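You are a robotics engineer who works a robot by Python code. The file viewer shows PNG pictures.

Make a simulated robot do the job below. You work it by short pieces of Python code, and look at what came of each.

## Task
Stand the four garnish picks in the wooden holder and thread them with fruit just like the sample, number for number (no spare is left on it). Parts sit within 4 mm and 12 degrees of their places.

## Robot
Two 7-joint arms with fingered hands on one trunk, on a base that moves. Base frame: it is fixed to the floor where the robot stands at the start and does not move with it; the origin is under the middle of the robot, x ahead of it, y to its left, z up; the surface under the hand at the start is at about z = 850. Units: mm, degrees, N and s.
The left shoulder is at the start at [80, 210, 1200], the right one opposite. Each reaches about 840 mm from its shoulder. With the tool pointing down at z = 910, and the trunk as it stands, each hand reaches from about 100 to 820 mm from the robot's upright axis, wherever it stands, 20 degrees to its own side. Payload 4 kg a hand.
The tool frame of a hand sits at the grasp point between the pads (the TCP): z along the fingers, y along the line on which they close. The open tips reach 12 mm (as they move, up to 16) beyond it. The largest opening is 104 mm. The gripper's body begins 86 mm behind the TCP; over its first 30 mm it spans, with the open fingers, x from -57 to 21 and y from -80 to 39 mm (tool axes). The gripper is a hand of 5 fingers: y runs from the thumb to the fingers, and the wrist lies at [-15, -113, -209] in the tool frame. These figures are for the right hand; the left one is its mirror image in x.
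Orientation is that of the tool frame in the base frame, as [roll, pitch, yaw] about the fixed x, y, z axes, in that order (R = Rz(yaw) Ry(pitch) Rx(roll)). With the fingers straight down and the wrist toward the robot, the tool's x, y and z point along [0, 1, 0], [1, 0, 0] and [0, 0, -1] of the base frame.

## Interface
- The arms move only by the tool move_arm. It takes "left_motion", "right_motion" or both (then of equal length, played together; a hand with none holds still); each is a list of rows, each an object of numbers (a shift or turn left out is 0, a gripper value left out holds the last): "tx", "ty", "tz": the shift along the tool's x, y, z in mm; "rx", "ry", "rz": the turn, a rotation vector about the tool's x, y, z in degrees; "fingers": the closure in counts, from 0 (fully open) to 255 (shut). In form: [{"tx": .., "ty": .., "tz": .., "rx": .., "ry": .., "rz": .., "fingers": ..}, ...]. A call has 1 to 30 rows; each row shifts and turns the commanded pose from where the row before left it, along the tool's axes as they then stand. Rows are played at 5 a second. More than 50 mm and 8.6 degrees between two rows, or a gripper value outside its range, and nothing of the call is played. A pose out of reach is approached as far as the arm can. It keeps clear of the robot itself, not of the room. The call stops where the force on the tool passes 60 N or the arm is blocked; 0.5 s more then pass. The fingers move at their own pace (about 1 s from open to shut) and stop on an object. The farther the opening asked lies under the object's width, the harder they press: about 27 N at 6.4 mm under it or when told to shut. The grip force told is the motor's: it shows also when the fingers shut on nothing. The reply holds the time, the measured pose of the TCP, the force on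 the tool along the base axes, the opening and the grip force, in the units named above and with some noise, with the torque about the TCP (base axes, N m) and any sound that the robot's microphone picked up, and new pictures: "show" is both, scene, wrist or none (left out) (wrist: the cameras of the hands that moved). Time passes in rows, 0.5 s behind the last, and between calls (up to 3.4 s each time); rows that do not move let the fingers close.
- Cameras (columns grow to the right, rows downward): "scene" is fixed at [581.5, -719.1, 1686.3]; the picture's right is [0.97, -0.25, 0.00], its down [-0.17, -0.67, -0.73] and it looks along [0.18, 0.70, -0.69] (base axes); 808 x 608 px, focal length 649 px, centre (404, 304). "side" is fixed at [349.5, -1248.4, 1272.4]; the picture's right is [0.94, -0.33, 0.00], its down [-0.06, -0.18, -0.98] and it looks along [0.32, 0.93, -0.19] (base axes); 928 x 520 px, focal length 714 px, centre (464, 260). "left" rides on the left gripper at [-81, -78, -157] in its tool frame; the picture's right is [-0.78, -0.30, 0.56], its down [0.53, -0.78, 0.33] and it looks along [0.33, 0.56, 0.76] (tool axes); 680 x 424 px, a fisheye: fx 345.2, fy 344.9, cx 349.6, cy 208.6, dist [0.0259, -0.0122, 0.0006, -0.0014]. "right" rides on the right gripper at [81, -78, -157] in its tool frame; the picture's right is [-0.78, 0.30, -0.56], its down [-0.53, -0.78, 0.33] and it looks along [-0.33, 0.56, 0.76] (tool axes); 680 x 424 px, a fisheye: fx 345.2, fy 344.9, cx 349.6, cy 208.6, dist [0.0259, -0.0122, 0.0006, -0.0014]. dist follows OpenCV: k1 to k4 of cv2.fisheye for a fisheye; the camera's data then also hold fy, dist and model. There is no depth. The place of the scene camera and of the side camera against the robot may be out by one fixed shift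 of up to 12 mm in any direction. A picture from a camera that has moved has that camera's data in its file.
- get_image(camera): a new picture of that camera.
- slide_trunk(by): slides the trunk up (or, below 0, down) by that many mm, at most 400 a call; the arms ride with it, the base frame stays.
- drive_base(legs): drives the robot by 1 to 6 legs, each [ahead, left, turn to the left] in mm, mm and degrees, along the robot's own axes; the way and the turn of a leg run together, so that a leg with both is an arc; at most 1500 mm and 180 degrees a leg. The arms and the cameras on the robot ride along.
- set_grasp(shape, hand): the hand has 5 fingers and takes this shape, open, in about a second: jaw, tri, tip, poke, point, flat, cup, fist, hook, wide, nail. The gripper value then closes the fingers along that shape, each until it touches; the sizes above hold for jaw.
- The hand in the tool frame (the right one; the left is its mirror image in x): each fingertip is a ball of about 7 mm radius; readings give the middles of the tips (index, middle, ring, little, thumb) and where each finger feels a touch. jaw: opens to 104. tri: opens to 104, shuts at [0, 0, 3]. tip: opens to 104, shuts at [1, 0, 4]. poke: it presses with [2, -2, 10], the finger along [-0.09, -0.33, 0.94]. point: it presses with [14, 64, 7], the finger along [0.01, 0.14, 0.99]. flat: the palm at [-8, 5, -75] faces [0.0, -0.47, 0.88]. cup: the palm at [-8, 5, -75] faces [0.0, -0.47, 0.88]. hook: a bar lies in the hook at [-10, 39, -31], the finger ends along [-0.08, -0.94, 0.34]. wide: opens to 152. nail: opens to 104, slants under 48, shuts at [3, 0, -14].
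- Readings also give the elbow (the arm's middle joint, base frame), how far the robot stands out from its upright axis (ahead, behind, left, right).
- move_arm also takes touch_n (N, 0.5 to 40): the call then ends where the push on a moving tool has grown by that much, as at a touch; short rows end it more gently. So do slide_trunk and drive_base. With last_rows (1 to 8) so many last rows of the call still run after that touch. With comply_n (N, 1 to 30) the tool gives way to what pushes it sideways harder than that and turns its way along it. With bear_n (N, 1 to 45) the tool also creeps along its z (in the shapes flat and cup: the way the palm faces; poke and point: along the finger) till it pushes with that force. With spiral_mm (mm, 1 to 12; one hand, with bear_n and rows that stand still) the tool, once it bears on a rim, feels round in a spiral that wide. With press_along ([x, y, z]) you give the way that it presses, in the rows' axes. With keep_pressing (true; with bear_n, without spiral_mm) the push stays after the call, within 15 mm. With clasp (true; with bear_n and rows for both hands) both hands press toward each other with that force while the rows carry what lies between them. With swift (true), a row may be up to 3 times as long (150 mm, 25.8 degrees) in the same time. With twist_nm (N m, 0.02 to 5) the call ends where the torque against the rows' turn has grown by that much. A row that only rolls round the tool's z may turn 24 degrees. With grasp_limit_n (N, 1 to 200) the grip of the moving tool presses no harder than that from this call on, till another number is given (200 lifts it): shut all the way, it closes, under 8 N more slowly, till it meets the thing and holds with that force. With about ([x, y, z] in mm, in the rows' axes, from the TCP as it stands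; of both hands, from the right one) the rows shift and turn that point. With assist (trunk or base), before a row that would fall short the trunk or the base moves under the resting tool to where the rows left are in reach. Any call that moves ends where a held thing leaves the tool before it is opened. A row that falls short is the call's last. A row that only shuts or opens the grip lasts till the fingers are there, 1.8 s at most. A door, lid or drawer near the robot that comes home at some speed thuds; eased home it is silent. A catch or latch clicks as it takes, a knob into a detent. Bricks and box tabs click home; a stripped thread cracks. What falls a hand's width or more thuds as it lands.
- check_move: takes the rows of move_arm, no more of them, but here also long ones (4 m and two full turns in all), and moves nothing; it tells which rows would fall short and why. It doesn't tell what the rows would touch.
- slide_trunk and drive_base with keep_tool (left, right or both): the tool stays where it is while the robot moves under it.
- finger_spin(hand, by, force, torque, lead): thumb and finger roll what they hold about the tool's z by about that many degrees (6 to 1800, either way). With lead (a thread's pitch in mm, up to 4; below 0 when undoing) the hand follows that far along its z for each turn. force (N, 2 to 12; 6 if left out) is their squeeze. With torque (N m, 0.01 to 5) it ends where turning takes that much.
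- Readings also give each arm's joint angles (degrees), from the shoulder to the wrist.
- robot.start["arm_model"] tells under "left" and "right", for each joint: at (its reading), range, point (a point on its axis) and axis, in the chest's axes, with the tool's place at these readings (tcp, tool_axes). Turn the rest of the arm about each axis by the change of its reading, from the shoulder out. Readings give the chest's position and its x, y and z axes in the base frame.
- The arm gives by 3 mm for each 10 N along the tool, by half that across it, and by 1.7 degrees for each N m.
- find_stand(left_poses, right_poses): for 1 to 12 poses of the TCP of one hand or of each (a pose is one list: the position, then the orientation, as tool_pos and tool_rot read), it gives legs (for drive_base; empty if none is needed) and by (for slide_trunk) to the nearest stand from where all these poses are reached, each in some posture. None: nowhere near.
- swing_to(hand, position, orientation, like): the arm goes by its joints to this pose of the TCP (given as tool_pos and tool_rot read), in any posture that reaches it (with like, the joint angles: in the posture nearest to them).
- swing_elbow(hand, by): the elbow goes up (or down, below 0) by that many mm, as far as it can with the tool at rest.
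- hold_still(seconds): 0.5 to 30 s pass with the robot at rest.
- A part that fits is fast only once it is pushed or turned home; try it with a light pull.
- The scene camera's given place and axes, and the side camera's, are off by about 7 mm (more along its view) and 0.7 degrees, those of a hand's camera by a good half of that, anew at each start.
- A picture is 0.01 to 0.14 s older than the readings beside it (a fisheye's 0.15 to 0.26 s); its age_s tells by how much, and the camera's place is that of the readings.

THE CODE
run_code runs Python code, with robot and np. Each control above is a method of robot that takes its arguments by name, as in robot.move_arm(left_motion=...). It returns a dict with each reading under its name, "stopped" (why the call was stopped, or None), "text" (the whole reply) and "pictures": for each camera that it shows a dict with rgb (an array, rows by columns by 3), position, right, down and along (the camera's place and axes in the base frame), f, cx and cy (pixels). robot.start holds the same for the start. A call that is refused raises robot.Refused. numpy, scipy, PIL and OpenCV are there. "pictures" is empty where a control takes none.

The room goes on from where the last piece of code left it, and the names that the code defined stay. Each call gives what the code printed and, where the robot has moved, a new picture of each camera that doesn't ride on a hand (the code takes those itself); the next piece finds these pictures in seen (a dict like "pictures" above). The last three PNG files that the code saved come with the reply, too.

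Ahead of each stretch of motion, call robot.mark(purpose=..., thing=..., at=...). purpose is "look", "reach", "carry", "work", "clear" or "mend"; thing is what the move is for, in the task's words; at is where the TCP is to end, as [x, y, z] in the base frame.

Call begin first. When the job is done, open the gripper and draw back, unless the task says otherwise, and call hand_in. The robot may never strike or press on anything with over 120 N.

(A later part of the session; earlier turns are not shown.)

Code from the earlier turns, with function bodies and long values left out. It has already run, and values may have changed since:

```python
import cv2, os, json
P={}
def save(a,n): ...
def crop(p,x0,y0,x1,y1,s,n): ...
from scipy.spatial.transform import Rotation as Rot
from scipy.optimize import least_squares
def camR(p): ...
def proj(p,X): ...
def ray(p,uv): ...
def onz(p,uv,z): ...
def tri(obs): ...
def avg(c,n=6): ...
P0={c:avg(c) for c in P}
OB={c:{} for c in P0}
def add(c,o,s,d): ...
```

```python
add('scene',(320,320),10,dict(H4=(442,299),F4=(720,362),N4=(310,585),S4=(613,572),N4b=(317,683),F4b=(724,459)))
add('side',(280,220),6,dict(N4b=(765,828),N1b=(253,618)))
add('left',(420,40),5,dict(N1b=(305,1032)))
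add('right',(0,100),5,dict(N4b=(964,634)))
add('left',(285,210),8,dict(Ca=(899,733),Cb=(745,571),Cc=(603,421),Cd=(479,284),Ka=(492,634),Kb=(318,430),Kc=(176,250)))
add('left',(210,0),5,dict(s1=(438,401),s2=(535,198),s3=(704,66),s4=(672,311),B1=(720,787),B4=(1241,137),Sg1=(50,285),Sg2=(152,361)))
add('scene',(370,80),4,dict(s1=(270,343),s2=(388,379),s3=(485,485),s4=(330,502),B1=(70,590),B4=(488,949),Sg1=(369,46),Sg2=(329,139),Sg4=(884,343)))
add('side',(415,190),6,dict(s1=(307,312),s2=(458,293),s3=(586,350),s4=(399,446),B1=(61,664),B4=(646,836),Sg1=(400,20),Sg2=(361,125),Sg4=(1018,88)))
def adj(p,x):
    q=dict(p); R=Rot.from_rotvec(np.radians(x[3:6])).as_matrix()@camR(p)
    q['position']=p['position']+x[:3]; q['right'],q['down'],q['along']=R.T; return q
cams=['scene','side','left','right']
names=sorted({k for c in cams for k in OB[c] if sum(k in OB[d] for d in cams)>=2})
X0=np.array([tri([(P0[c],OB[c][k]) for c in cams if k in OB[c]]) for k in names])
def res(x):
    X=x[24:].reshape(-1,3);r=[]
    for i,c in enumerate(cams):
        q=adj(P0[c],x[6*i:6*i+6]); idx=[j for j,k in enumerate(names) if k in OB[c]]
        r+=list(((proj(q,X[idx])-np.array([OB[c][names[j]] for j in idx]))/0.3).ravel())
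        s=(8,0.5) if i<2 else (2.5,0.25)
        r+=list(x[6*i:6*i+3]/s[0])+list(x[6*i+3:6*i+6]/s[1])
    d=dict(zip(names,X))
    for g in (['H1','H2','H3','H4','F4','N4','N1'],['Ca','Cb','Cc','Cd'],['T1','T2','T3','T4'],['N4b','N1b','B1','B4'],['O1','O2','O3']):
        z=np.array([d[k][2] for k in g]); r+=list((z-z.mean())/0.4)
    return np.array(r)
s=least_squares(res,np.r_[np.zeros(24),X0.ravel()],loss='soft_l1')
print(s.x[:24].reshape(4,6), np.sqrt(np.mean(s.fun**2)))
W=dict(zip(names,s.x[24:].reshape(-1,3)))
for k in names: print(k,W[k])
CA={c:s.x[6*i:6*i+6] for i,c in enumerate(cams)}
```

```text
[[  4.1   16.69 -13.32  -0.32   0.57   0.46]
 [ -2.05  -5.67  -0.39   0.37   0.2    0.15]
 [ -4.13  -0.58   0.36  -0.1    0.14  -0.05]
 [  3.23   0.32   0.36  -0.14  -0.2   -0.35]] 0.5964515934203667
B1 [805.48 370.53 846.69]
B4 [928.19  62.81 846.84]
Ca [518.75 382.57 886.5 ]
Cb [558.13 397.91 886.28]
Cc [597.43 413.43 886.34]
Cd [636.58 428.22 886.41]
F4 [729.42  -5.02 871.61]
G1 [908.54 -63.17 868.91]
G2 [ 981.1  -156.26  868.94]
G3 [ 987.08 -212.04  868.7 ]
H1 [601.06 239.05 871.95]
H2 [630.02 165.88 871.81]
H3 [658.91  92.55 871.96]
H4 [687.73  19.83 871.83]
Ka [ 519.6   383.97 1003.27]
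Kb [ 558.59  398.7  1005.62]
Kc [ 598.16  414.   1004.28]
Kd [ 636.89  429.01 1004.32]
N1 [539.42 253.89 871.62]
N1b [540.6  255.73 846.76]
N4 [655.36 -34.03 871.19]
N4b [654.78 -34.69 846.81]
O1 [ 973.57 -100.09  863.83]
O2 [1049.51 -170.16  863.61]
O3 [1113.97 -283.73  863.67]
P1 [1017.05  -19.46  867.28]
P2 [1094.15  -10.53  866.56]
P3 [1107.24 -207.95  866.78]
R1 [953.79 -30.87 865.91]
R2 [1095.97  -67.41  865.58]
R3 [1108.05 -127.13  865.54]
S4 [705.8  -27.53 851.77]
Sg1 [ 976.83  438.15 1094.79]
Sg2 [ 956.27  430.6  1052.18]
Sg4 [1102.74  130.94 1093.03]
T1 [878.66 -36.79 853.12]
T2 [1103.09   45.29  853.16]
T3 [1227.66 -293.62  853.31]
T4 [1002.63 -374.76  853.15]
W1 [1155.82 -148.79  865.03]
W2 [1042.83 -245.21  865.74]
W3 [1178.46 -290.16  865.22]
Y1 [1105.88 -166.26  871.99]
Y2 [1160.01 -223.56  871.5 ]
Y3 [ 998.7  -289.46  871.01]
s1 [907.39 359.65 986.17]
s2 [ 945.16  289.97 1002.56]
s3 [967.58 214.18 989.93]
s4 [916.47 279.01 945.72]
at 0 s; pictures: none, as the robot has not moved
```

```python
Q0={c:adj(P0[c],CA[c]) for c in cams}
e=W['H4']-W['H1']; print('holder ang',np.degrees(np.arctan2(e[1],e[0]))+90)
a=onz(Q0['scene'],(196,262),847);b=onz(Q0['scene'],(440,607),847)
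print('front edge',a,b,np.degrees(np.arctan2(*(b-a)[[1,0]]))+90)
for n,uv in dict(FL=(244,310),FR=(578,466),BR=(798,361)).items(): print(n,onz(Q0['side'],uv,847))
print('legL',onz(Q0['scene'],(272,474),0), 'backedge',onz(Q0['scene'],(420,153),847),onz(Q0['scene'],(800,425),847))
print('table2',onz(Q0['side'],(574,481),847),onz(Q0['side'],(810,366),847))
print('base', [onz(Q0['scene'],uv,250) for uv in [(118,506),(178,545),(36,520)]])
AM=robot.start['arm_model']
def rotm(ax,deg): return Rot.from_rotvec(np.array(ax)/np.linalg.norm(ax)*np.radians(deg)).as_matrix()
def _rod(a,t):
    K=np.array([[0,-a[2],a[1]],[a[2],0,-a[0]],[-a[1],a[0],0]]); return np.eye(3)+np.sin(t)*K+(1-np.cos(t))*K@K
AMn={h:dict(at=np.array(m['at']),rng=np.array(m['range']),pt=np.array(m['point']),ax=np.array([np.array(a)/np.linalg.norm(a) for a in m['axis']]),tcp=np.array(m['tcp']),R=np.array(m['tool_axes']).T) for h,m in AM.items()}
def fk(h,q,full=False):
    m=AMn[h];R=np.eye(3);t=np.zeros(3);pts=[];axs=[]
    for i in range(7):
        pts.append(R@m['pt'][i]+t);axs.append(R@m['ax'][i])
        Ri=_rod(m['ax'][i],np.radians(q[i]-m['at'][i])); t=t+R@(m['pt'][i]-Ri@m['pt'][i]); R=R@Ri
    if full: return R@m['tcp']+t,R@m['R'],np.array(pts),np.array(axs)
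    return R@m['tcp']+t,R@m['R']
def ik(h,p,R,q0,it=60):
    m=AMn[h];q=np.array(q0,float);mid=m['rng'].mean(1);half=(m['rng'][:,1]-m['rng'][:,0])/2
    for k in range(it):
        t,Rt,pts,axs=fk(h,q,True)
        e=np.r_[(p-t)/300,Rot.from_matrix(R@Rt.T).as_rotvec()]
        J=np.r_[np.cross(axs,t-pts).T/300,axs.T]
        Ji=J.T@np.linalg.inv(J@J.T+1e-3*np.eye(6))
        dq=Ji@e
        if k<it-12: dq+=(np.eye(7)-Ji@J)@(-0.25*((q-mid)/half)**3)
        dq=np.degrees(dq); dq*=min(1,20/max(abs(dq).max(),1e-9))
        q=np.clip(q+dq,m['rng'][:,0],m['rng'][:,1])
    t,Rt,pts,_=fk(h,q,True)
    return q,np.linalg.norm(p-t)+300*np.linalg.norm(Rot.from_matrix(R@Rt.T).as_rotvec()),pts
R0=np.array([[0,1,0],[1,0,0],[0,0,-1.]]).T
def ori(h,yaw,lean,pitch=0):
    # yaw: heading of tool y in base; lean: index side up
    s=1 if h=='right' else -1
    return rotm([0,0,1],yaw)@R0@rotm([1,0,0],pitch)@rotm([0,1,0],s*lean)
for h in ['left','right']: print(h, ori(h,0,25).T@np.array([0,0,1]))
```

```text
holder ang 21.56952914358736
front edge [413.1  354.09 847.  ] [ 698.26 -400.74  847.  ] 20.69529193006224
FL [385.33 427.58 847.  ]
FR [ 751.44 -513.72  847.  ]
BR [1311.81 -289.97  847.  ]
legL [440.8  391.51   0.  ] backedge [947.42 640.87 847.  ] [1307.66 -273.12  847.  ]
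table2 [ 728.86 -546.19  847.  ] [1311.33 -318.26  847.  ]
base [array([ 94.67, 230.15, 250.  ]), array([235.59,  94.54, 250.  ]), array([-91.56, 239.44, 250.  ])]
left [-0.42  0.   -0.91]
right [ 0.42  0.   -0.91]
at 0 s; pictures: none, as the robot has not moved
```

```python
robot.mark(purpose='reach',thing='fruit',at=[580,-118,1115])
r=robot.set_grasp(shape='tip',hand='right'); print(r['text'])
robot.mark(purpose='reach',thing='garnish picks',at=[471,303,1143])
r=robot.set_grasp(shape='tip',hand='left'); print(r['text'])
P1={c:avg(c,3) for c in cams}
crop(P1['side'],270,50,440,250,5,'a.png')
crop(P1['scene'],140,150,380,360,4,'b.png')
save(P1['right']['rgb'],'c.png')
```

```text
clock: 0.9
left_tool_pos: [470.9, 302.4, 1142.9]
left_tool_rot: [-179.8, 0.1, 89.9]
left_force: [0.8, -0.4, -0.2]
left_wrist_torque: [0.03, 0.02, 0.02]
left_gripper_width: 103.7
left_finger_force: 0.1
left_shape: jaw
left_fingertips: [[-6.4, 58.1, 2.8], [11.3, 59.0, 3.7], [28.4, 59.6, -0.4], [43.4, 56.8, -18.9], [0.3, -59.6, 1.4]]
left_joint angles: [51.3, 73.6, -34.0, 105.5, 57.3, -115.5, 23.6]
left_elbow: [244.7, 438.0, 1100.9]
right_tool_pos: [579.7, -118.0, 1114.7]
right_tool_rot: [-179.8, 0.2, 90.0]
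right_force: [-0.6, 0.6, -0.5]
right_wrist_torque: [0.01, -0.04, 0.02]
right_gripper_width: 103.1
right_finger_force: 0.1
right_shape: tip
right_fingertips: [[-0.4, 57.7, 2.9], [-9.0, -2.7, -42.8], [-25.2, -7.0, -50.2], [-35.9, -9.6, -54.7], [-0.5, -59.0, 2.7]]
right_joint angles: [-20.0, 65.4, 12.2, 86.8, -19.4, -112.8, -2.7]
right_elbow: [328.4, -117.1, 1056.3]
trunk travel left (down, up): [-575.0, 265.0]
robot x, y, heading: [4.0, -1.4, 0.0]
stands out: [645.0, 270.0, 514.0, 292.0]
chest position: [4.2, 1.6, 1200.0]
chest axes: [[1.0, 0.0, -0.0028], [0.0, 1.0, -0.001], [0.0028, 0.001, 1.0]]
clock: 1.8
left_tool_pos: [470.9, 302.4, 1142.9]
left_tool_rot: [-179.8, 0.1, 89.9]
left_force: [0.0, 0.9, 0.3]
left_wrist_torque: [-0.01, -0.01, 0.0]
left_gripper_width: 103.5
left_finger_force: 0.0
left_shape: tip
left_fingertips: [[0.1, 58.4, 2.2], [9.5, -4.1, -42.6], [25.1, -7.3, -49.6], [35.5, -8.6, -56.4], [0.3, -59.6, 1.4]]
left_joint angles: [51.3, 73.6, -34.0, 105.5, 57.3, -115.5, 23.6]
left_elbow: [244.7, 438.0, 1100.9]
right_tool_pos: [579.7, -117.9, 1114.7]
right_tool_rot: [-179.8, 0.2, 90.0]
right_force: [-0.3, -0.8, 0.1]
right_wrist_torque: [0.01, 0.01, 0.03]
right_gripper_width: 103.8
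right_finger_force: 0.0
right_shape: tip
right_fingertips: [[-0.3, 58.7, 2.0], [-9.3, -3.5, -46.8], [-25.6, -6.6, -55.0], [-36.8, -8.1, -61.6], [0.4, -60.2, 2.0]]
right_joint angles: [-20.0, 65.4, 12.2, 86.8, -19.4, -112.8, -2.7]
right_elbow: [328.4, -117.1, 1056.3]
trunk travel left (down, up): [-575.0, 265.0]
robot x, y, heading: [4.0, -1.4, 0.0]
stands out: [646.0, 270.0, 514.0, 291.0]
chest position: [4.2, 1.7, 1200.0]
chest axes: [[1.0, 0.0, -0.0028], [0.0, 1.0, -0.001], [0.0028, 0.001, 1.0]]
at 2 s; pictures: scene, side, a.png, b.png, c.png
```

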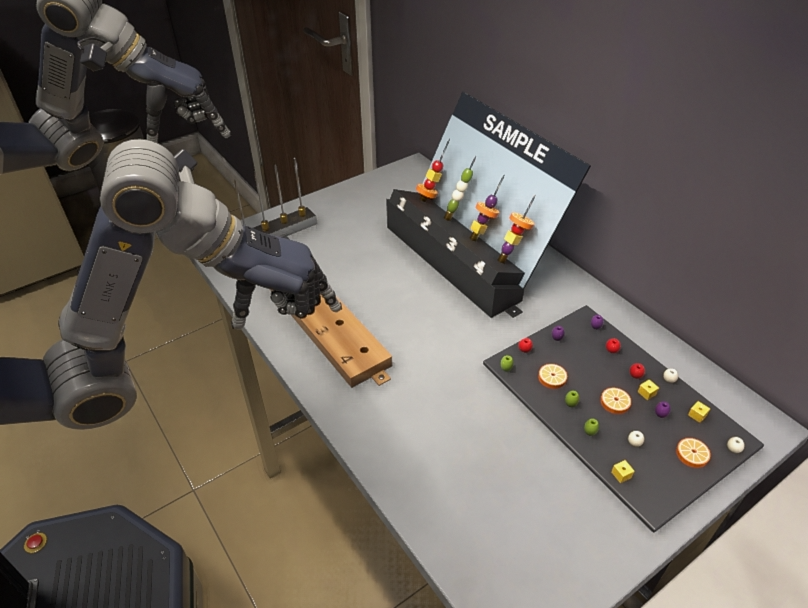

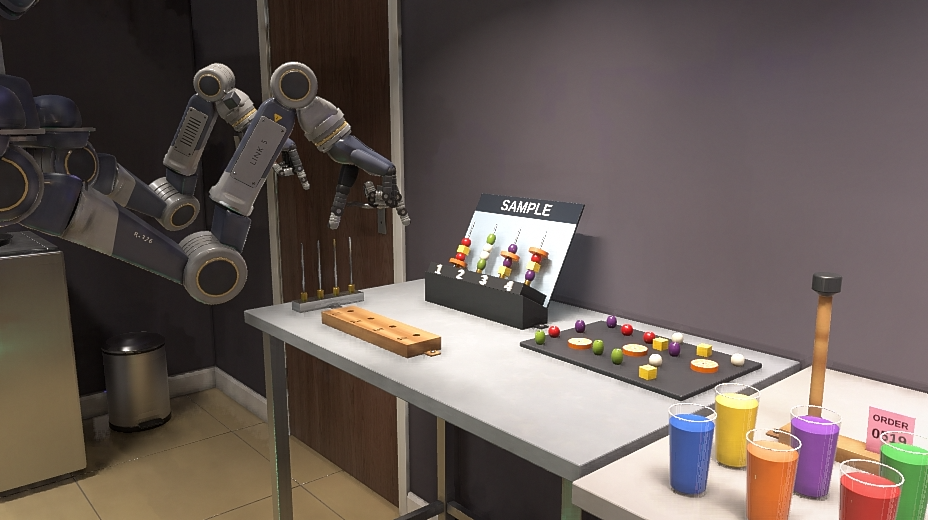

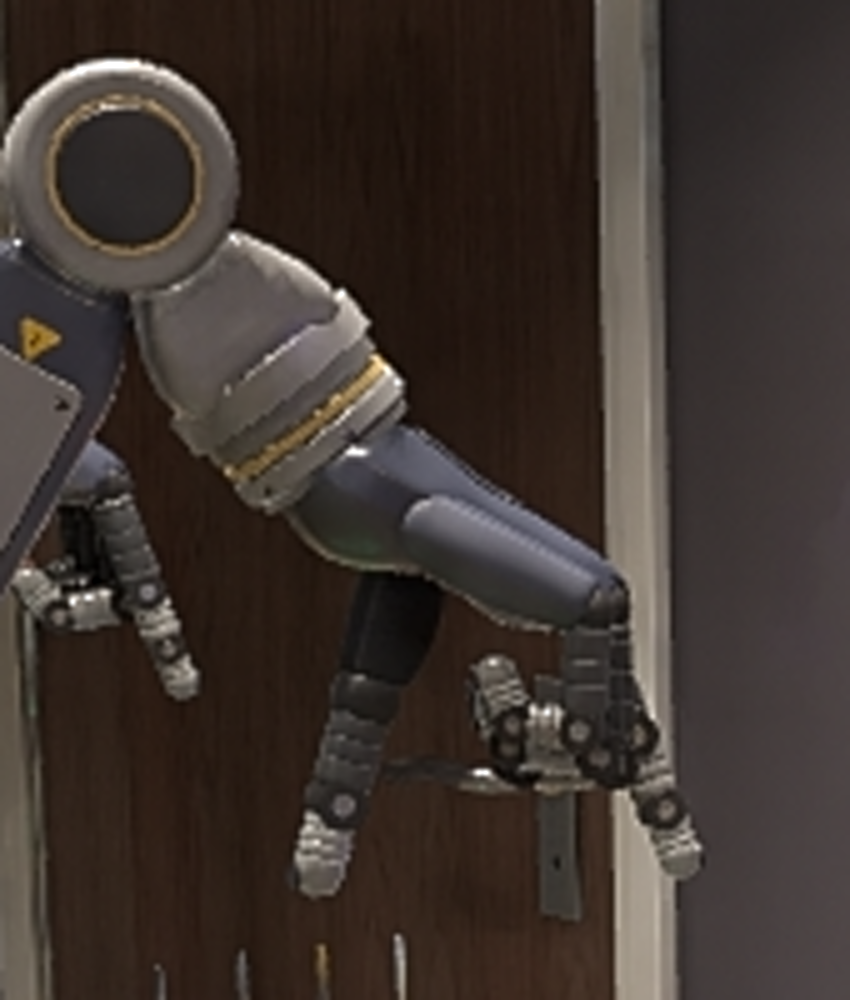

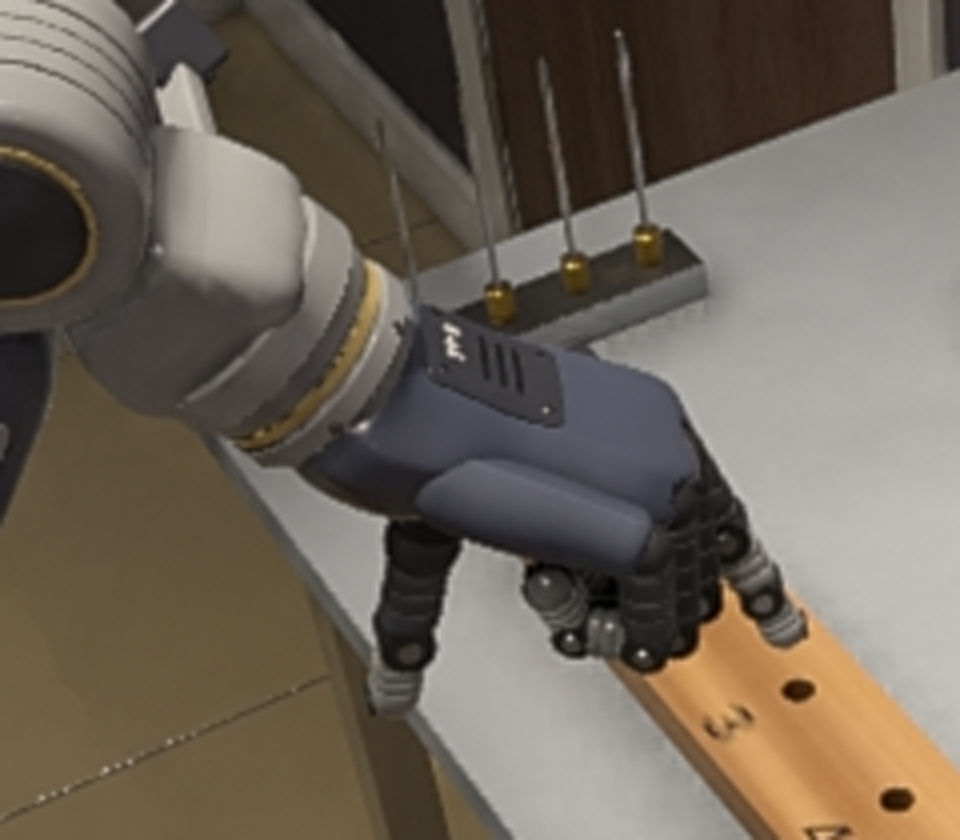

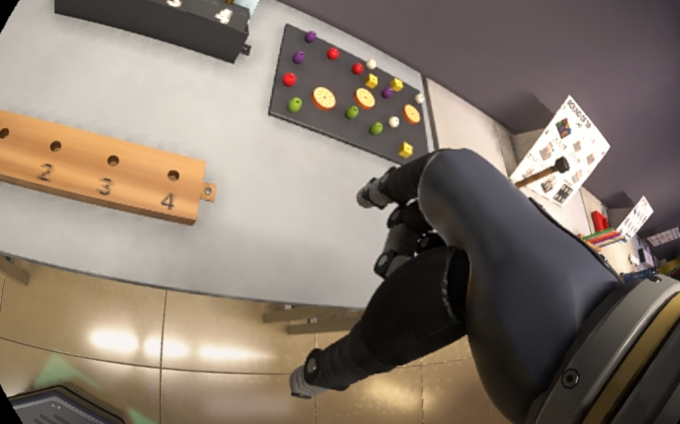

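```python
HA=21.5
nv=np.array([np.cos(np.radians(HA)),np.sin(np.radians(HA)),0]);uv_=np.array([np.sin(np.radians(HA)),-np.cos(np.radians(HA)),0]);ez=np.array([0,0,1.])
for k in ['H1','H4','Ca','Cd','G1','P2','W1','W3','Y2','Y3','O3','B1','B4']: print(k,round(W[k]@nv),round(W[k]@uv_))
def chest(n,u,hd,dz): return nv*n+uv_*u+ez*(1200+dz), rotm(ez,hd)
def ikw(h,C,p,R,q0):
    q,e,pts=ik(h,C[1].T@(p-C[0]),C[1].T@R,q0); m=AMn[h]
    return q,e,np.minimum(q-m['rng'][:,0],m['rng'][:,1]-q).min(),pts@C[1].T+C[0]
def Z(k,z): return np.r_[W[k][:2],z]
tests=[('right',Z('H1',895),HA+90,20),('right',Z('H1',1040),HA+90,20),('right',Z('H4',895),HA+90,20),('right',Z('H4',1040),HA+90,20),
('right',Z('G1',865),HA+20,20),('right',Z('P2',865),HA+20,20),('right',Z('Y2',865),HA+20,20),('right',Z('Y3',865),HA+20,20),
('left',Z('Ca',878),HA,30),('left',Z('Cd',878),HA,30),('left',Z('H4',880),HA,30),('left',Z('H1',880),HA,30)]
out=[]
import time;t0=time.time()
for n in (200,260):
 for u in (100,200,300):
  for hd in (0,20):
   for dz in (0,130,260):
    C=chest(n,u,HA+hd,dz);ms=[]
    for h,p,y,l in tests:
        q,e,mg,pts=ikw(h,C,p,ori(h,y,l),AMn[h]['at'])
        ms.append(round(mg) if e<3 else -round(e))
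    print(n,u,hd,dz,ms)
print(time.time()-t0)
```

```text
H1 647 -2
H4 647 234
Ca 623 -166
Cd 749 -165
G1 822 392
P2 1014 411
W1 1021 562
W3 990 702
Y2 997 633
Y3 823 635
O3 932 672
B1 885 -50
B4 887 282
200 100 0 0 [24, 21, 19, 13, 31, -201, -556, -476, 21, 41, 46, 34]
200 100 0 130 [32, 24, 16, 19, 22, -483, -441, -614, 39, 54, 69, 52]
200 100 0 260 [-307, 30, 12, 16, -80, -831, -994, -599, 56, 27, 8, 64]
200 100 20 0 [22, 26, 18, 12, 20, -481, -679, -396, 40, 52, 52, 49]
200 100 20 130 [25, 23, 5, 18, 37, -164, -738, -504, 52, 42, 60, 67]
200 100 20 260 [32, 23, 21, 5, -267, -297, -719, -288, 44, -126, 23, -113]
200 200 0 0 [29, 20, 21, 18, 34, -474, -730, 1, 17, 37, 39, 29]
200 200 0 130 [3, 28, 22, 22, 37, -423, -764, -364, 31, 46, 57, 48]
200 200 0 260 [-487, 11, 9, 21, -252, -845, -950, -173, 40, -42, 59, 60]
200 200 20 0 [25, 25, 21, 20, 24, -85, -627, 24, 38, 47, 51, 45]
200 200 20 130 [34, 25, 12, 22, 41, -221, -499, -69, 47, 22, 72, 59]
200 200 20 260 [1, 33, 28, 11, 17, -438, -377, -476, 24, -334, 3, 45]
200 300 0 0 [-75, -117, 23, 21, 38, -224, -216, 30, 19, 35, 34, 23]
200 300 0 130 [-165, -57, 29, 23, 42, -609, -548, 7, 30, 14, 53, 38]
200 300 0 260 [-597, -354, -223, 27, -293, -558, -817, -141, -42, -308, 64, 49]
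200 300 20 0 [31, 22, 21, 25, 30, -245, -435, 19, 35, 18, 50, 42]
200 300 20 130 [18, 30, 21, 23, 48, -450, -598, 32, 38, -337, 67, 53]
200 300 20 260 [-285, 23, 36, 20, 28, -677, -635, -364, -60, -436, -57, 32]
260 100 0 0 [26, 26, 22, 17, 25, -368, -679, -284, 14, 31, 42, 23]
260 100 0 130 [31, 26, 11, 22, 40, -444, -574, -456, 34, 46, 42, 43]
260 100 0 260 [21, 29, 25, 12, -203, -697, -843, -646, 50, 44, 31, 53]
260 100 20 0 [18, 30, 19, 14, 15, -72, -561, -129, 28, 48, 47, 37]
260 100 20 130 [23, 20, -23, 21, 30, -156, -719, -440, 42, 60, 70, 55]
260 100 20 260 [40, 21, 16, -32, 21, -523, -844, -272, 56, 23, 21, 61]
260 200 0 0 [30, 25, 24, 23, 28, -349, -248, 23, 7, 29, 29, 24]
260 200 0 130 [37, 29, 18, 25, 45, -381, -459, -21, 23, 41, 49, 45]
260 200 0 260 [-269, 39, 33, 17, 19, -261, -610, -515, 40, 24, 57, 59]
260 200 20 0 [25, 29, 17, 23, 20, 25, -404, 13, 28, 44, 43, 35]
260 200 20 130 [34, 25, 7, 22, 37, -32, -420, 20, 38, 45, 61, 51]
260 200 20 260 [32, 32, 25, 5, 40, -577, -522, -197, 40, -261, 26, 58]
260 300 0 0 [25, 26, 25, 26, 33, -275, -173, 24, 9, 28, 23, 14]
260 300 0 130 [-222, 27, 27, 25, 53, -81, -582, 38, 21, 36, 44, 31]
260 300 0 260 [-357, -87, 28, 26, 25, -353, -633, -299, 20, -218, 53, 48]
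260 300 20 0 [31, 25, 16, 29, 26, 36, -83, 13, 29, 39, 37, 32]
260 300 20 130 [40, 30, 18, 20, 46, -47, -370, 29, 38, 12, 56, 44]
260 300 20 260 [-153, 42, 36, 17, 47, -419, -403, -5, -8, -345, 61, 48]
15.701273202896118
at 2 s; pictures: none, as the robot has not moved
```

```python
def best(h,C,p,R):
    b=None
    for q0 in (AMn[h]['at'],[0,40,0,40,0,-80,0],[20,60,-40,50,30,-70,0],[-20,60,40,50,-30,-70,0]):
        o=ikw(h,C,p,R,q0)
        sc=o[2] if o[1]<3 else -o[1]
        if b is None or sc>b[0]: b=(sc,o)
        if sc>20: break
    return b
for n,u,hd,dz in [(290,300,0,0),(290,300,10,0),(290,300,10,60),(310,300,10,40),(310,330,15,40),(330,300,10,40)]:
    C=chest(n,u,HA+hd,dz)
    print(n,u,hd,dz,[round(best(h,C,p,ori(h,y,l))[0]) for h,p,y,l in tests[:4]+tests[8:]])
    for k in ['P2','W1','Y2','O3','Y3']:
        print('   ',k,[round(best('right',C,Z(k,865),ori('right',HA+y,20))[0]) for y in (-40,-20,0,20,40,60)])
```

```text
290 300 0 0 [36, 27, 24, 28, 4, 24, 18, 10]
    P2 [44, 45, 36, 14, -245, -390]
    W1 [45, 40, 24, -50, -281, -530]
    Y2 [50, 42, 24, -78, -355, -556]
    O3 [51, 45, 39, 20, -189, -457]
    Y3 [41, 34, 27, 21, 22, 18]
290 300 10 0 [35, 27, 28, 30, 15, 32, 25, 17]
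    P2 [55, 55, 50, 36, -20, -319]
    W1 [56, 52, 39, 12, -191, -455]
    Y2 [54, 49, 38, 6, -238, -494]
    O3 [47, 40, 33, 28, -115, -388]
    Y3 [38, 31, 22, 25, 23, 16]
290 300 10 60 [40, 30, 24, 31, 18, 36, 33, 24]
    P2 [50, 51, 43, 25, -45, -248]
    W1 [50, 45, 30, -30, -386, -510]
    Y2 [53, 45, 28, -20, -419, -505]
    O3 [57, 49, 41, 22, -150, -400]
    Y3 [50, 41, 31, 22, 20, 20]
310 300 10 40 [39, 30, 22, 33, 13, 33, 27, 19]
    P2 [58, 58, 53, 39, 11, -215]
    W1 [59, 54, 42, 18, -160, -406]
    Y2 [58, 52, 40, 13, -205, -447]
    O3 [51, 44, 36, 30, -50, -322]
    Y3 [45, 37, 26, 21, 23, 18]
310 330 15 40 [40, 30, 21, 33, 20, 35, 29, 20]
    P2 [57, 57, 53, 46, 24, -122]
    W1 [58, 54, 47, 32, -107, -318]
    Y2 [56, 50, 42, 29, -71, -360]
    O3 [50, 42, 34, 27, 22, -182]
    Y3 [40, 38, 26, 21, 19, 18]
330 300 10 40 [39, 30, 36, 34, 10, 30, 24, 16]
    P2 [56, 56, 51, 44, 26, -114]
    W1 [58, 53, 46, 30, -39, -339]
    Y2 [56, 49, 42, 26, -118, -387]
    O3 [50, 42, 33, 27, 16, -227]
    Y3 [41, 36, 25, 21, 20, 18]
at 2 s; pictures: none, as the robot has not moved
```

```python
tgt=310*nv+320*uv_; th=np.radians(36.5)
d=tgt[:2]-np.array([4,-1.4])
M=np.array([[np.sin(th),-(1-np.cos(th))],[1-np.cos(th),np.sin(th)]])/th
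v=np.linalg.solve(M,d); print(tgt,v)
robot.mark(purpose='reach',thing='garnish picks',at=[600,338,1193])
r=robot.slide_trunk(by=50); print(r['stopped'])
r=robot.drive_base(legs=[[float(v[0]),float(v[1]),36.5]]); print(r['text'])
S=r
P2={c:avg(c,3) for c in ['left','right']}
save(P2['left']['rgb'],'a.png');save(P2['right']['rgb'],'b.png')
```

```text
[ 405.71 -184.12    0.  ] [ 329.83 -304.45]
None
clock: 6.2
left_tool_pos: [603.4, 345.5, 1192.6]
left_tool_rot: [-179.8, 0.2, 126.6]
left_force: [0.4, 0.1, 0.7]
left_wrist_torque: [0.01, 0.0, 0.03]
left_gripper_width: 104.1
left_finger_force: 0.0
left_shape: tip
left_fingertips: [[0.8, 58.0, 1.8], [8.5, -4.1, -47.5], [25.5, -6.9, -55.5], [36.3, -8.1, -61.3], [-0.6, -60.2, 2.2]]
left_joint angles: [51.3, 73.7, -34.0, 105.4, 57.2, -115.5, 23.6]
left_elbow: [344.4, 322.8, 1149.4]
right_tool_pos: [941.8, 72.9, 1164.0]
right_tool_rot: [-179.9, 0.1, 126.6]
right_force: [0.1, 0.9, -0.9]
right_wrist_torque: [-0.03, 0.01, -0.02]
right_gripper_width: 103.8
right_finger_force: 0.0
right_shape: tip
right_fingertips: [[-0.3, 58.7, 2.0], [-9.3, -3.5, -46.8], [-25.6, -6.6, -55.0], [-36.8, -8.1, -61.6], [0.4, -60.2, 2.0]]
right_joint angles: [-19.9, 65.5, 12.2, 86.7, -19.4, -112.8, -2.6]
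right_elbow: [737.7, -77.0, 1106.1]
trunk travel left (down, up): [-625.0, 215.0]
robot x, y, heading: [411.5, -176.4, 36.6]
stands out: [647.0, 270.0, 513.0, 292.0]
chest position: [408.2, -174.2, 1249.4]
chest axes: [[0.8023, 0.5969, -0.0034], [-0.5969, 0.8023, -0.0006], [0.0024, 0.0026, 1.0]]
at 6 s; pictures: scene, side, a.png, b.png
```

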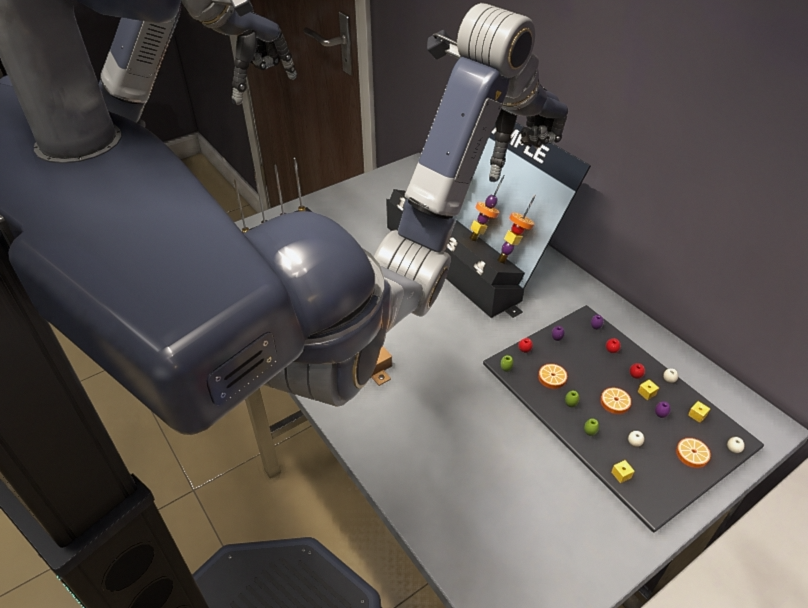

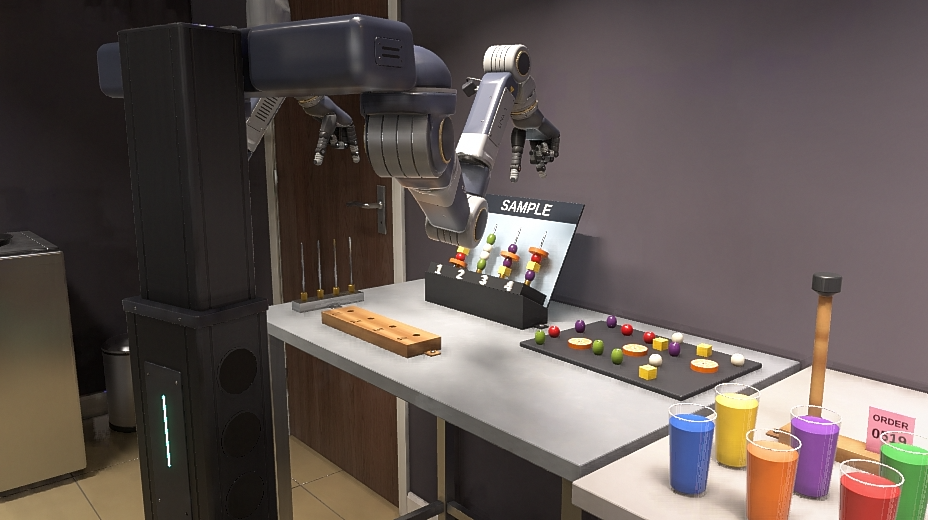

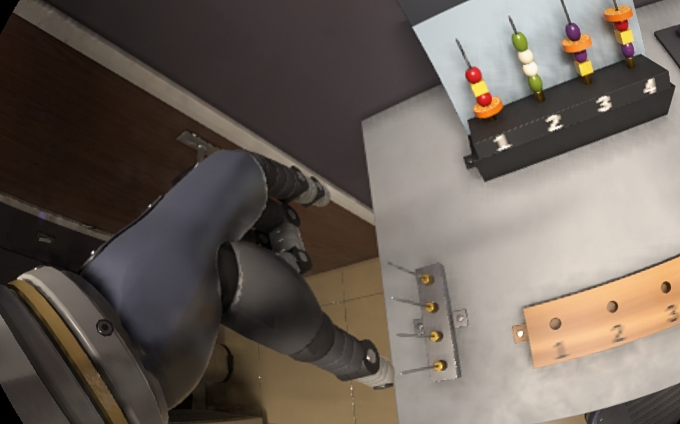

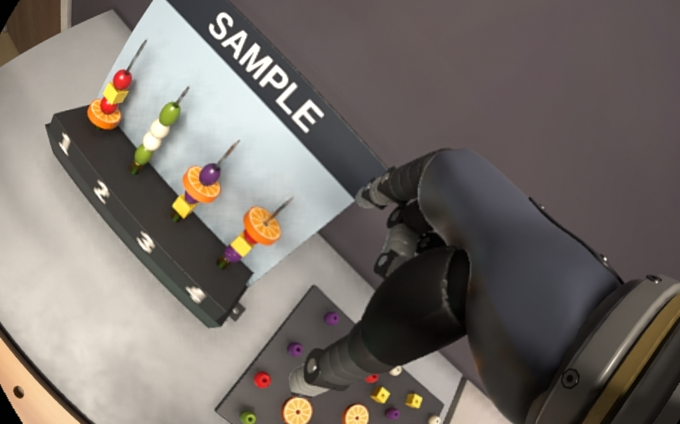

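```python
def rpy(r): return Rot.from_euler('xyz',r,degrees=True).as_matrix()
def pose(r,h): return np.array(r[h+'_tool_pos'],float),rpy(r[h+'_tool_rot'])
# camera correction in the camera's own axes
CC={}
for h in ['left','right']:
    Rc=camR(P0[h]); CC[h]=np.r_[Rc.T@CA[h][:3],Rc.T@CA[h][3:]]
def cor(p,h,x=None):
    x=CC[h] if x is None else x
    Rc=camR(p); return adj(p,np.r_[Rc@x[:3],Rc@x[3:]])
def view(p,box,s,n,pts=None,col=(0,255,255)):
    x0,y0,x1,y1=[int(round(v)) for v in box]
    H,Wd=p['rgb'].shape[:2]; x0=max(x0,0);y0=max(y0,0);x1=min(x1,Wd);y1=min(y1,H)
    a=cv2.resize(p['rgb'][y0:y1,x0:x1],None,fx=s,fy=s,interpolation=cv2.INTER_CUBIC).copy()
    for k,X in (pts or {}).items():
        u=(proj(p,X) if len(X)==3 else np.array(X))-[x0,y0]; u=u*s
        if 0<=u[0]<a.shape[1] and 0<=u[1]<a.shape[0]:
            cv2.drawMarker(a,(int(u[0]),int(u[1])),col,cv2.MARKER_CROSS,9,1); cv2.putText(a,k,(int(u[0])+8,int(u[1])-8),0,0.45,col,1)
    if n: save(a,n); print(n,'origin',(x0,y0),'scale',s)
    return a
view(cor(P2['right'],'right'),(40,20,310,290),4,'a.png',W)
view(cor(P2['left'],'left'),(375,245,680,395),4,'b.png',W)
view(cor(P2['left'],'left'),(440,0,680,190),5,'c.png',W);
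```

```text
a.png origin (40, 20) scale 4
b.png origin (375, 245) scale 4
c.png origin (440, 0) scale 5
at 6 s; pictures: a.png, b.png, c.png
```

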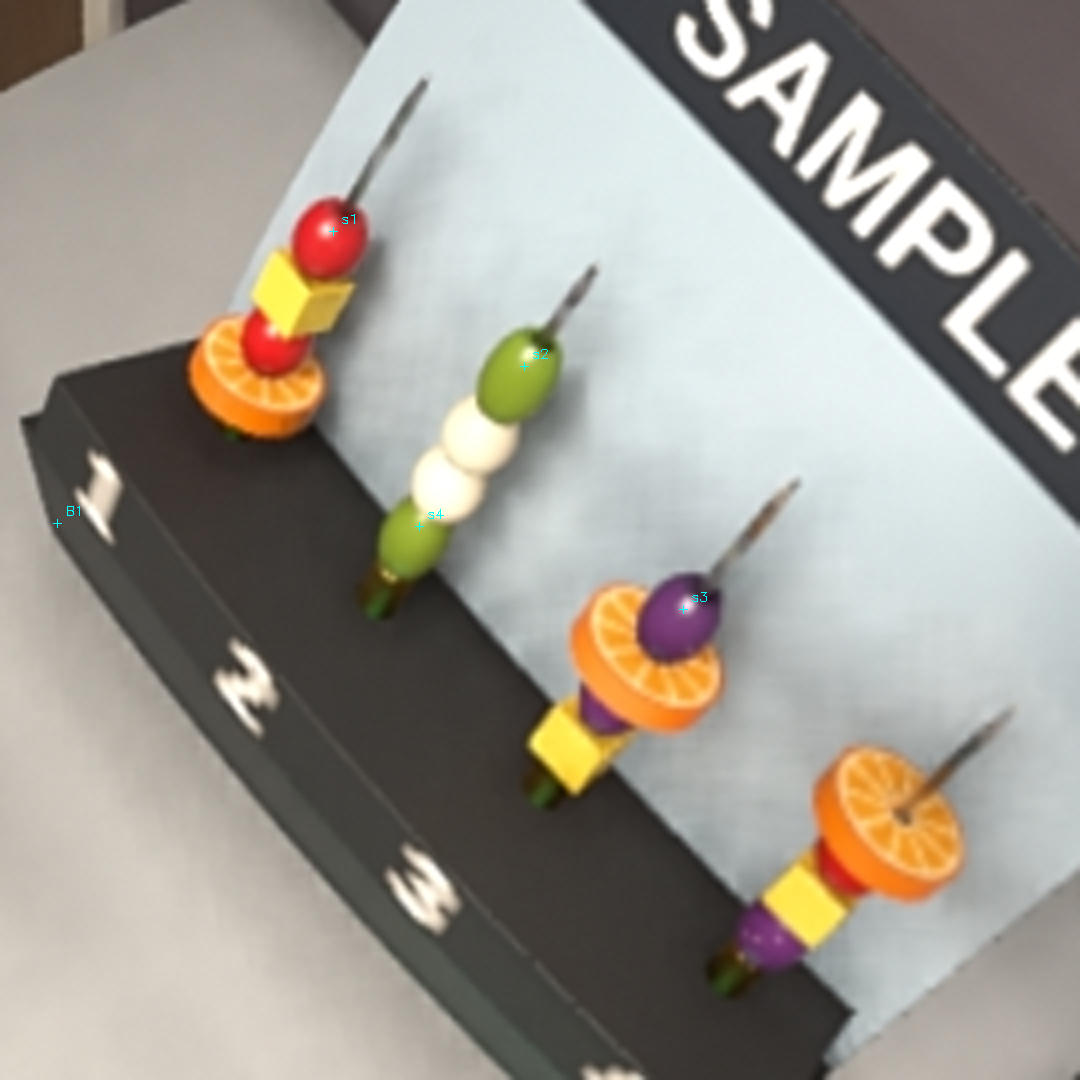

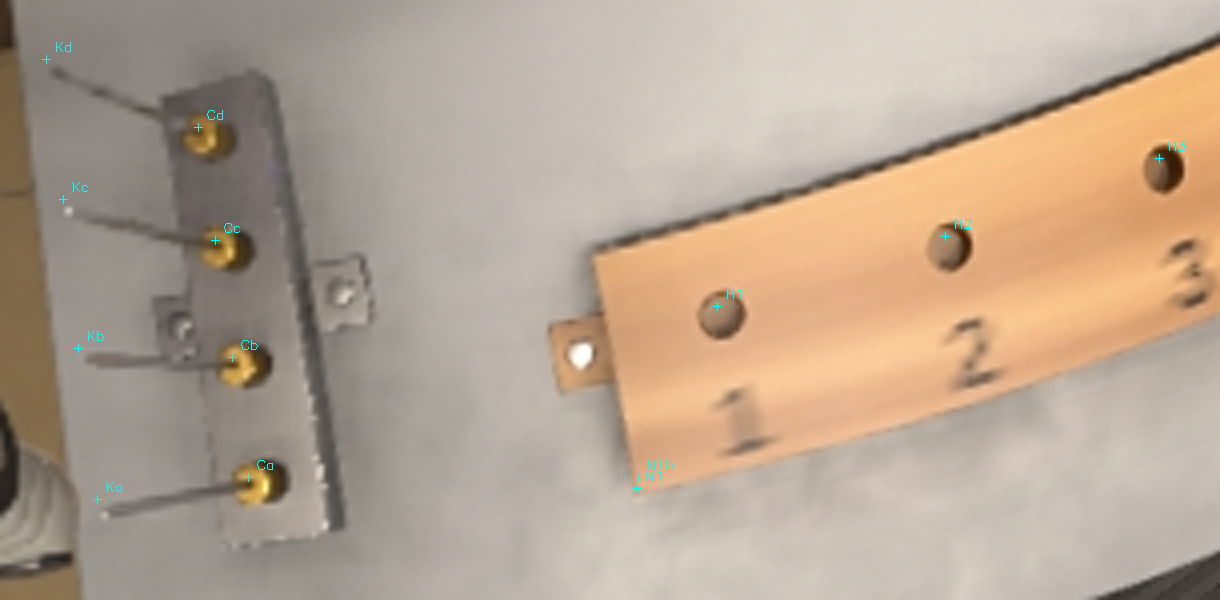

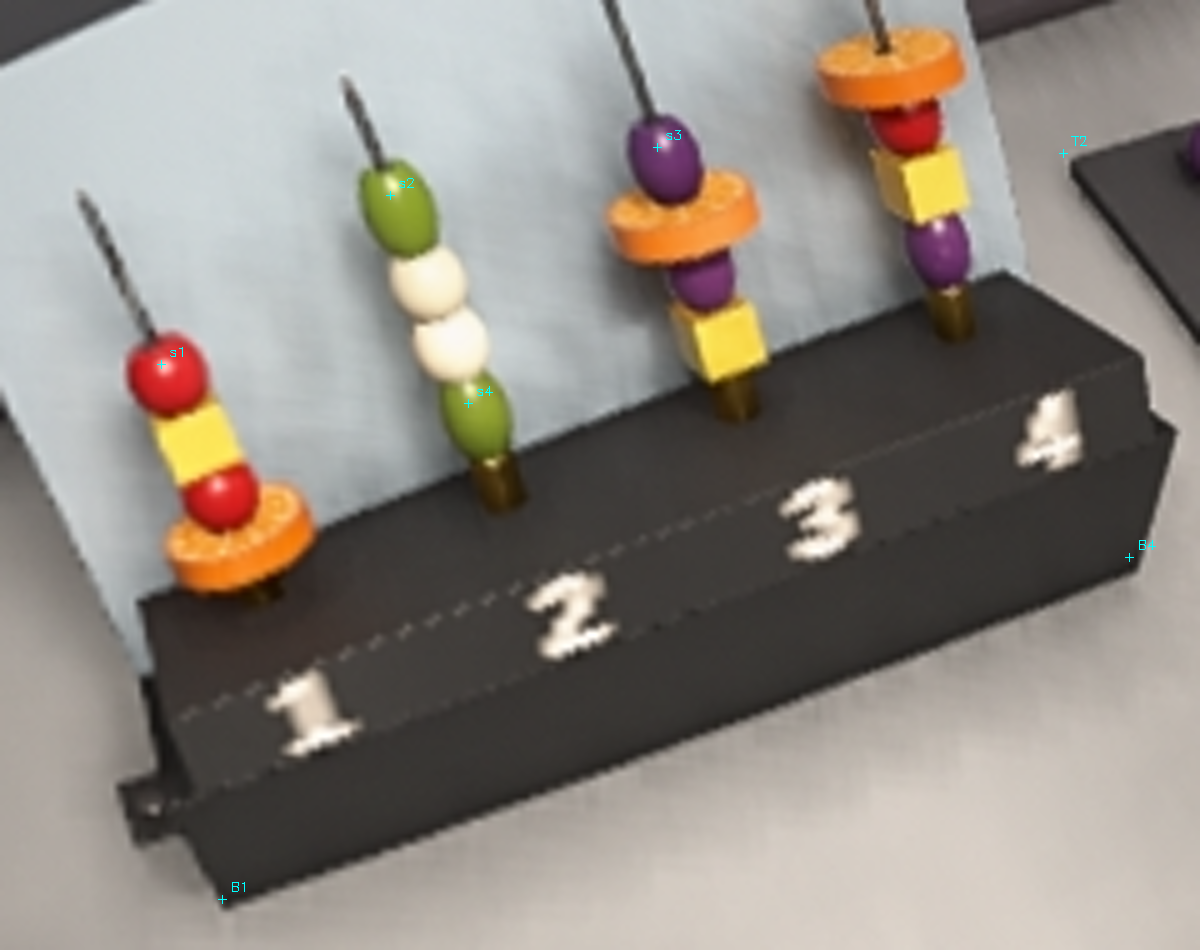

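```python
from scipy.interpolate import PchipInterpolator
from scipy.spatial.transform import Slerp
def blend(pts,rad=40):
    # polyline with rounded corners, densely sampled
    pts=[np.array(p,float) for p in pts]; out=[pts[0]]
    for i in range(1,len(pts)-1):
        a,b,c=pts[i-1],pts[i],pts[i+1]
        la,lc=np.linalg.norm(b-a),np.linalg.norm(c-b)
        ra=min(rad,la*(0.5 if i>1 else 0.95)); rc=min(rad,lc*(0.5 if i<len(pts)-2 else 0.95))
        p0=b+(a-b)/la*ra; p2=b+(c-b)/lc*rc
        for t in np.linspace(0,1,12): out.append((1-t)**2*p0+2*t*(1-t)*b+t*t*p2)
    out.append(pts[-1]); out=np.array(out)
    s=np.r_[0,np.cumsum(np.linalg.norm(np.diff(out,axis=0),axis=1))]
    return out,s
def prof(n,ramp=2.5):
    t=(np.arange(n)+0.5); v=np.minimum(1,np.minimum(t/ramp,(n-t)/ramp)); return np.cumsum(v)/v.sum()
def plan(p0,Ra,pts,Rb=None,v=42,w=8.2,rad=40,turn=(0,1),n=None,ramp=2.0,Rmid=None):
    Rb=Ra if Rb is None else Rb
    out,s=blend([p0]+list(pts),rad); L=s[-1]
    sl=Slerp([0,1],Rot.from_matrix([Ra,Rb])) if Rmid is None else None
    for m in ([n] if n else range(1,31)):
        f=prof(m,ramp)
        ps=np.array([np.interp(f*L,s,out[:,i]) for i in range(3)]).T if L>1e-6 else np.tile(p0,(m,1))
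        g=np.clip((f-turn[0])/(turn[1]-turn[0]),0,1)
        Rs=sl(g).as_matrix() if Rmid is None else np.array([Rmid(x) for x in g])
        dp=np.linalg.norm(np.diff(np.r_[[p0],ps],axis=0),axis=1).max()
        RR=np.r_[[Ra],Rs]; dr=max(np.degrees(Rot.from_matrix(RR[i].T@RR[i+1]).magnitude()) for i in range(m))
        if dp<=v and dr<=w: break
    return list(zip(ps,Rs))
def torows(p0,Ra,poses,fing=None):
    rows=[];p,R=p0,Ra
    for i,(q,Q) in enumerate(poses):
        t=R.T@(q-p); r=np.degrees(Rot.from_matrix(R.T@Q).as_rotvec())
        row=dict(zip(['tx','ty','tz','rx','ry','rz'],[round(float(x),3) for x in np.r_[t,r]]))
        if fing is not None:
            fv=fing[i] if hasattr(fing,'__len__') else fing
            if fv is not None: row['fingers']=float(fv)
        rows.append(row);p,R=q,Q
    return rows
def rows_to(h,pts,Rb=None,fing=None,**k):
    p0,Ra=pose(S,h); return torows(p0,Ra,plan(p0,Ra,pts,Rb,**k),fing)
def brief(r,hs):
    print('t',r['clock'],'stopped:',r['stopped'])
    for h in hs: print(' ',h,r[h+'_tool_pos'],r[h+'_tool_rot'],'F',r[h+'_force'],'T',r[h+'_wrist_torque'],'w',r[h+'_gripper_width'],'gf',r[h+'_finger_force'],'tips',r[h+'_fingertips'][0],r[h+'_fingertips'][4],'q',r[h+'_joint angles'],'elb',r[h+'_elbow'])
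    known=set(robot.start.keys())|{'pictures'}
    ex={k:v for k,v in r.items() if k not in known}
    if ex: print('  extra',ex)
def mv(left=None,right=None,quiet=False,**k):
    global S
    a={}
    if left is not None:a['left_motion']=left
    if right is not None:a['right_motion']=right
    S=robot.move_arm(**a,**k)
    if not quiet or S['stopped']: brief(S,[h for h in ['left','right'] if h+'_motion' in a])
    return S
def cnt(w): return float(np.clip(255*(1-w/104),0,255))
C=(np.array(S['chest position']),np.array(S['chest axes']).T)
for k in ['Ca','Cd']:
    print(k,[round(best('left',C,Z(k,880),ori('left',HA+y,30))[0]) for y in (-30,0,15,30,45)])
for k in ['H1','H4']:
    print(k,[round(best('left',C,Z(k,880),ori('left',HA+y,30))[0]) for y in (-30,0,15,30,45)])
RL=ori('left',HA+25,30); RRr=ori('right',55,20)
gl=Z('Ca',881); pl=gl-RL[:,2]*110
pr=Z('O1',860)+ez*130
L=rows_to('left',[pl],RL,fing=cnt(36),n=11); Rr=rows_to('right',[Z('O1',1130)*0.6+0.4*pose(S,'right')[0],pr],RRr,fing=cnt(62),n=11)
print(pl,pr)
print(robot.check_move(left_motion=L,right_motion=Rr)['text'])
```

```text
Ca [16, 19, 21, 27, 37]
Cd [11, 36, 41, 45, 51]
H1 [21, 21, 31, 31, 27]
H4 [31, 30, 27, 28, 21]
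[478.86 420.43 976.26] [ 973.57 -100.09  990.  ]
every row is in reach
left fingertips at the last pose, as now bent (base frame): [[519.0, 461.0, 975.0], [453.0, 438.0, 1013.0], [438.0, 448.0, 1012.0], [428.0, 457.0, 1013.0], [438.0, 375.0, 975.0]]
right fingertips at the last pose, as now bent (base frame): [[1005.0, -54.0, 990.0], [991.0, -119.0, 1033.0], [1003.0, -132.0, 1035.0], [1013.0, -140.0, 1037.0], [937.0, -151.0, 990.0]]
at 6 s; pictures: scene, side
```

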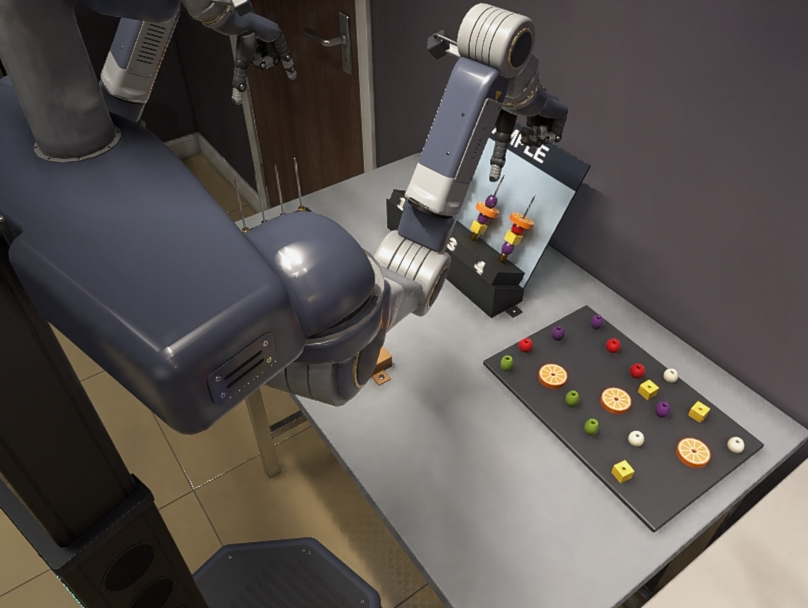

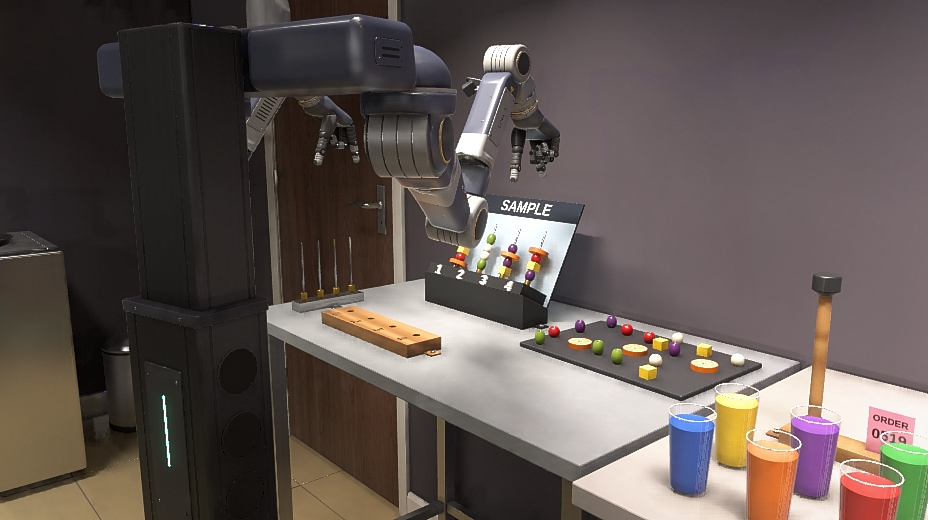

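```python
L=rows_to('left',[np.array([490,415,1070.]),pl],RL,fing=cnt(36),n=11,rad=70)
robot.mark(purpose='reach',thing='garnish pick',at=[float(x) for x in pl])
mv(L,Rr)
P3={c:avg(c,4) for c in ['left','right']}; S3=S
view(cor(P3['left'],'left'),(0,0,680,424),2,'a.png',W)
view(cor(P3['right'],'right'),(0,0,680,424),2,'b.png',W);
```

```text
t 9.5 stopped: None
  left [479.5, 420.6, 975.8] [180.0, 29.9, 136.6] F [0.0, -0.5, -0.1] T [0.02, -0.01, -0.01] w 37.1 gf 0.0 tips [-1.2, 25.3, 3.5] [-0.1, -26.0, 2.8] q [89.5, 37.3, -45.2, 91.3, 67.6, -89.3, -7.7] elb [234.5, 166.3, 1003.0]
  right [971.0, -102.9, 992.2] [179.9, -20.0, 145.2] F [0.0, -0.3, 0.3] T [0.02, -0.03, 0.01] w 60.3 gf 0.2 tips [0.2, 38.3, 3.5] [-0.2, -39.0, 3.1] q [-14.4, 57.9, 70.7, 91.5, -12.8, -115.4, -61.5] elb [738.6, -91.9, 1085.0]
  extra {"left joints allow a turn about the tool's z of": [100.0, -190.0], "right joints allow a turn about the tool's z of": [180.0, -100.0]}
a.png origin (0, 0) scale 2
b.png origin (0, 0) scale 2
at 10 s; pictures: scene, side, a.png, b.png
```

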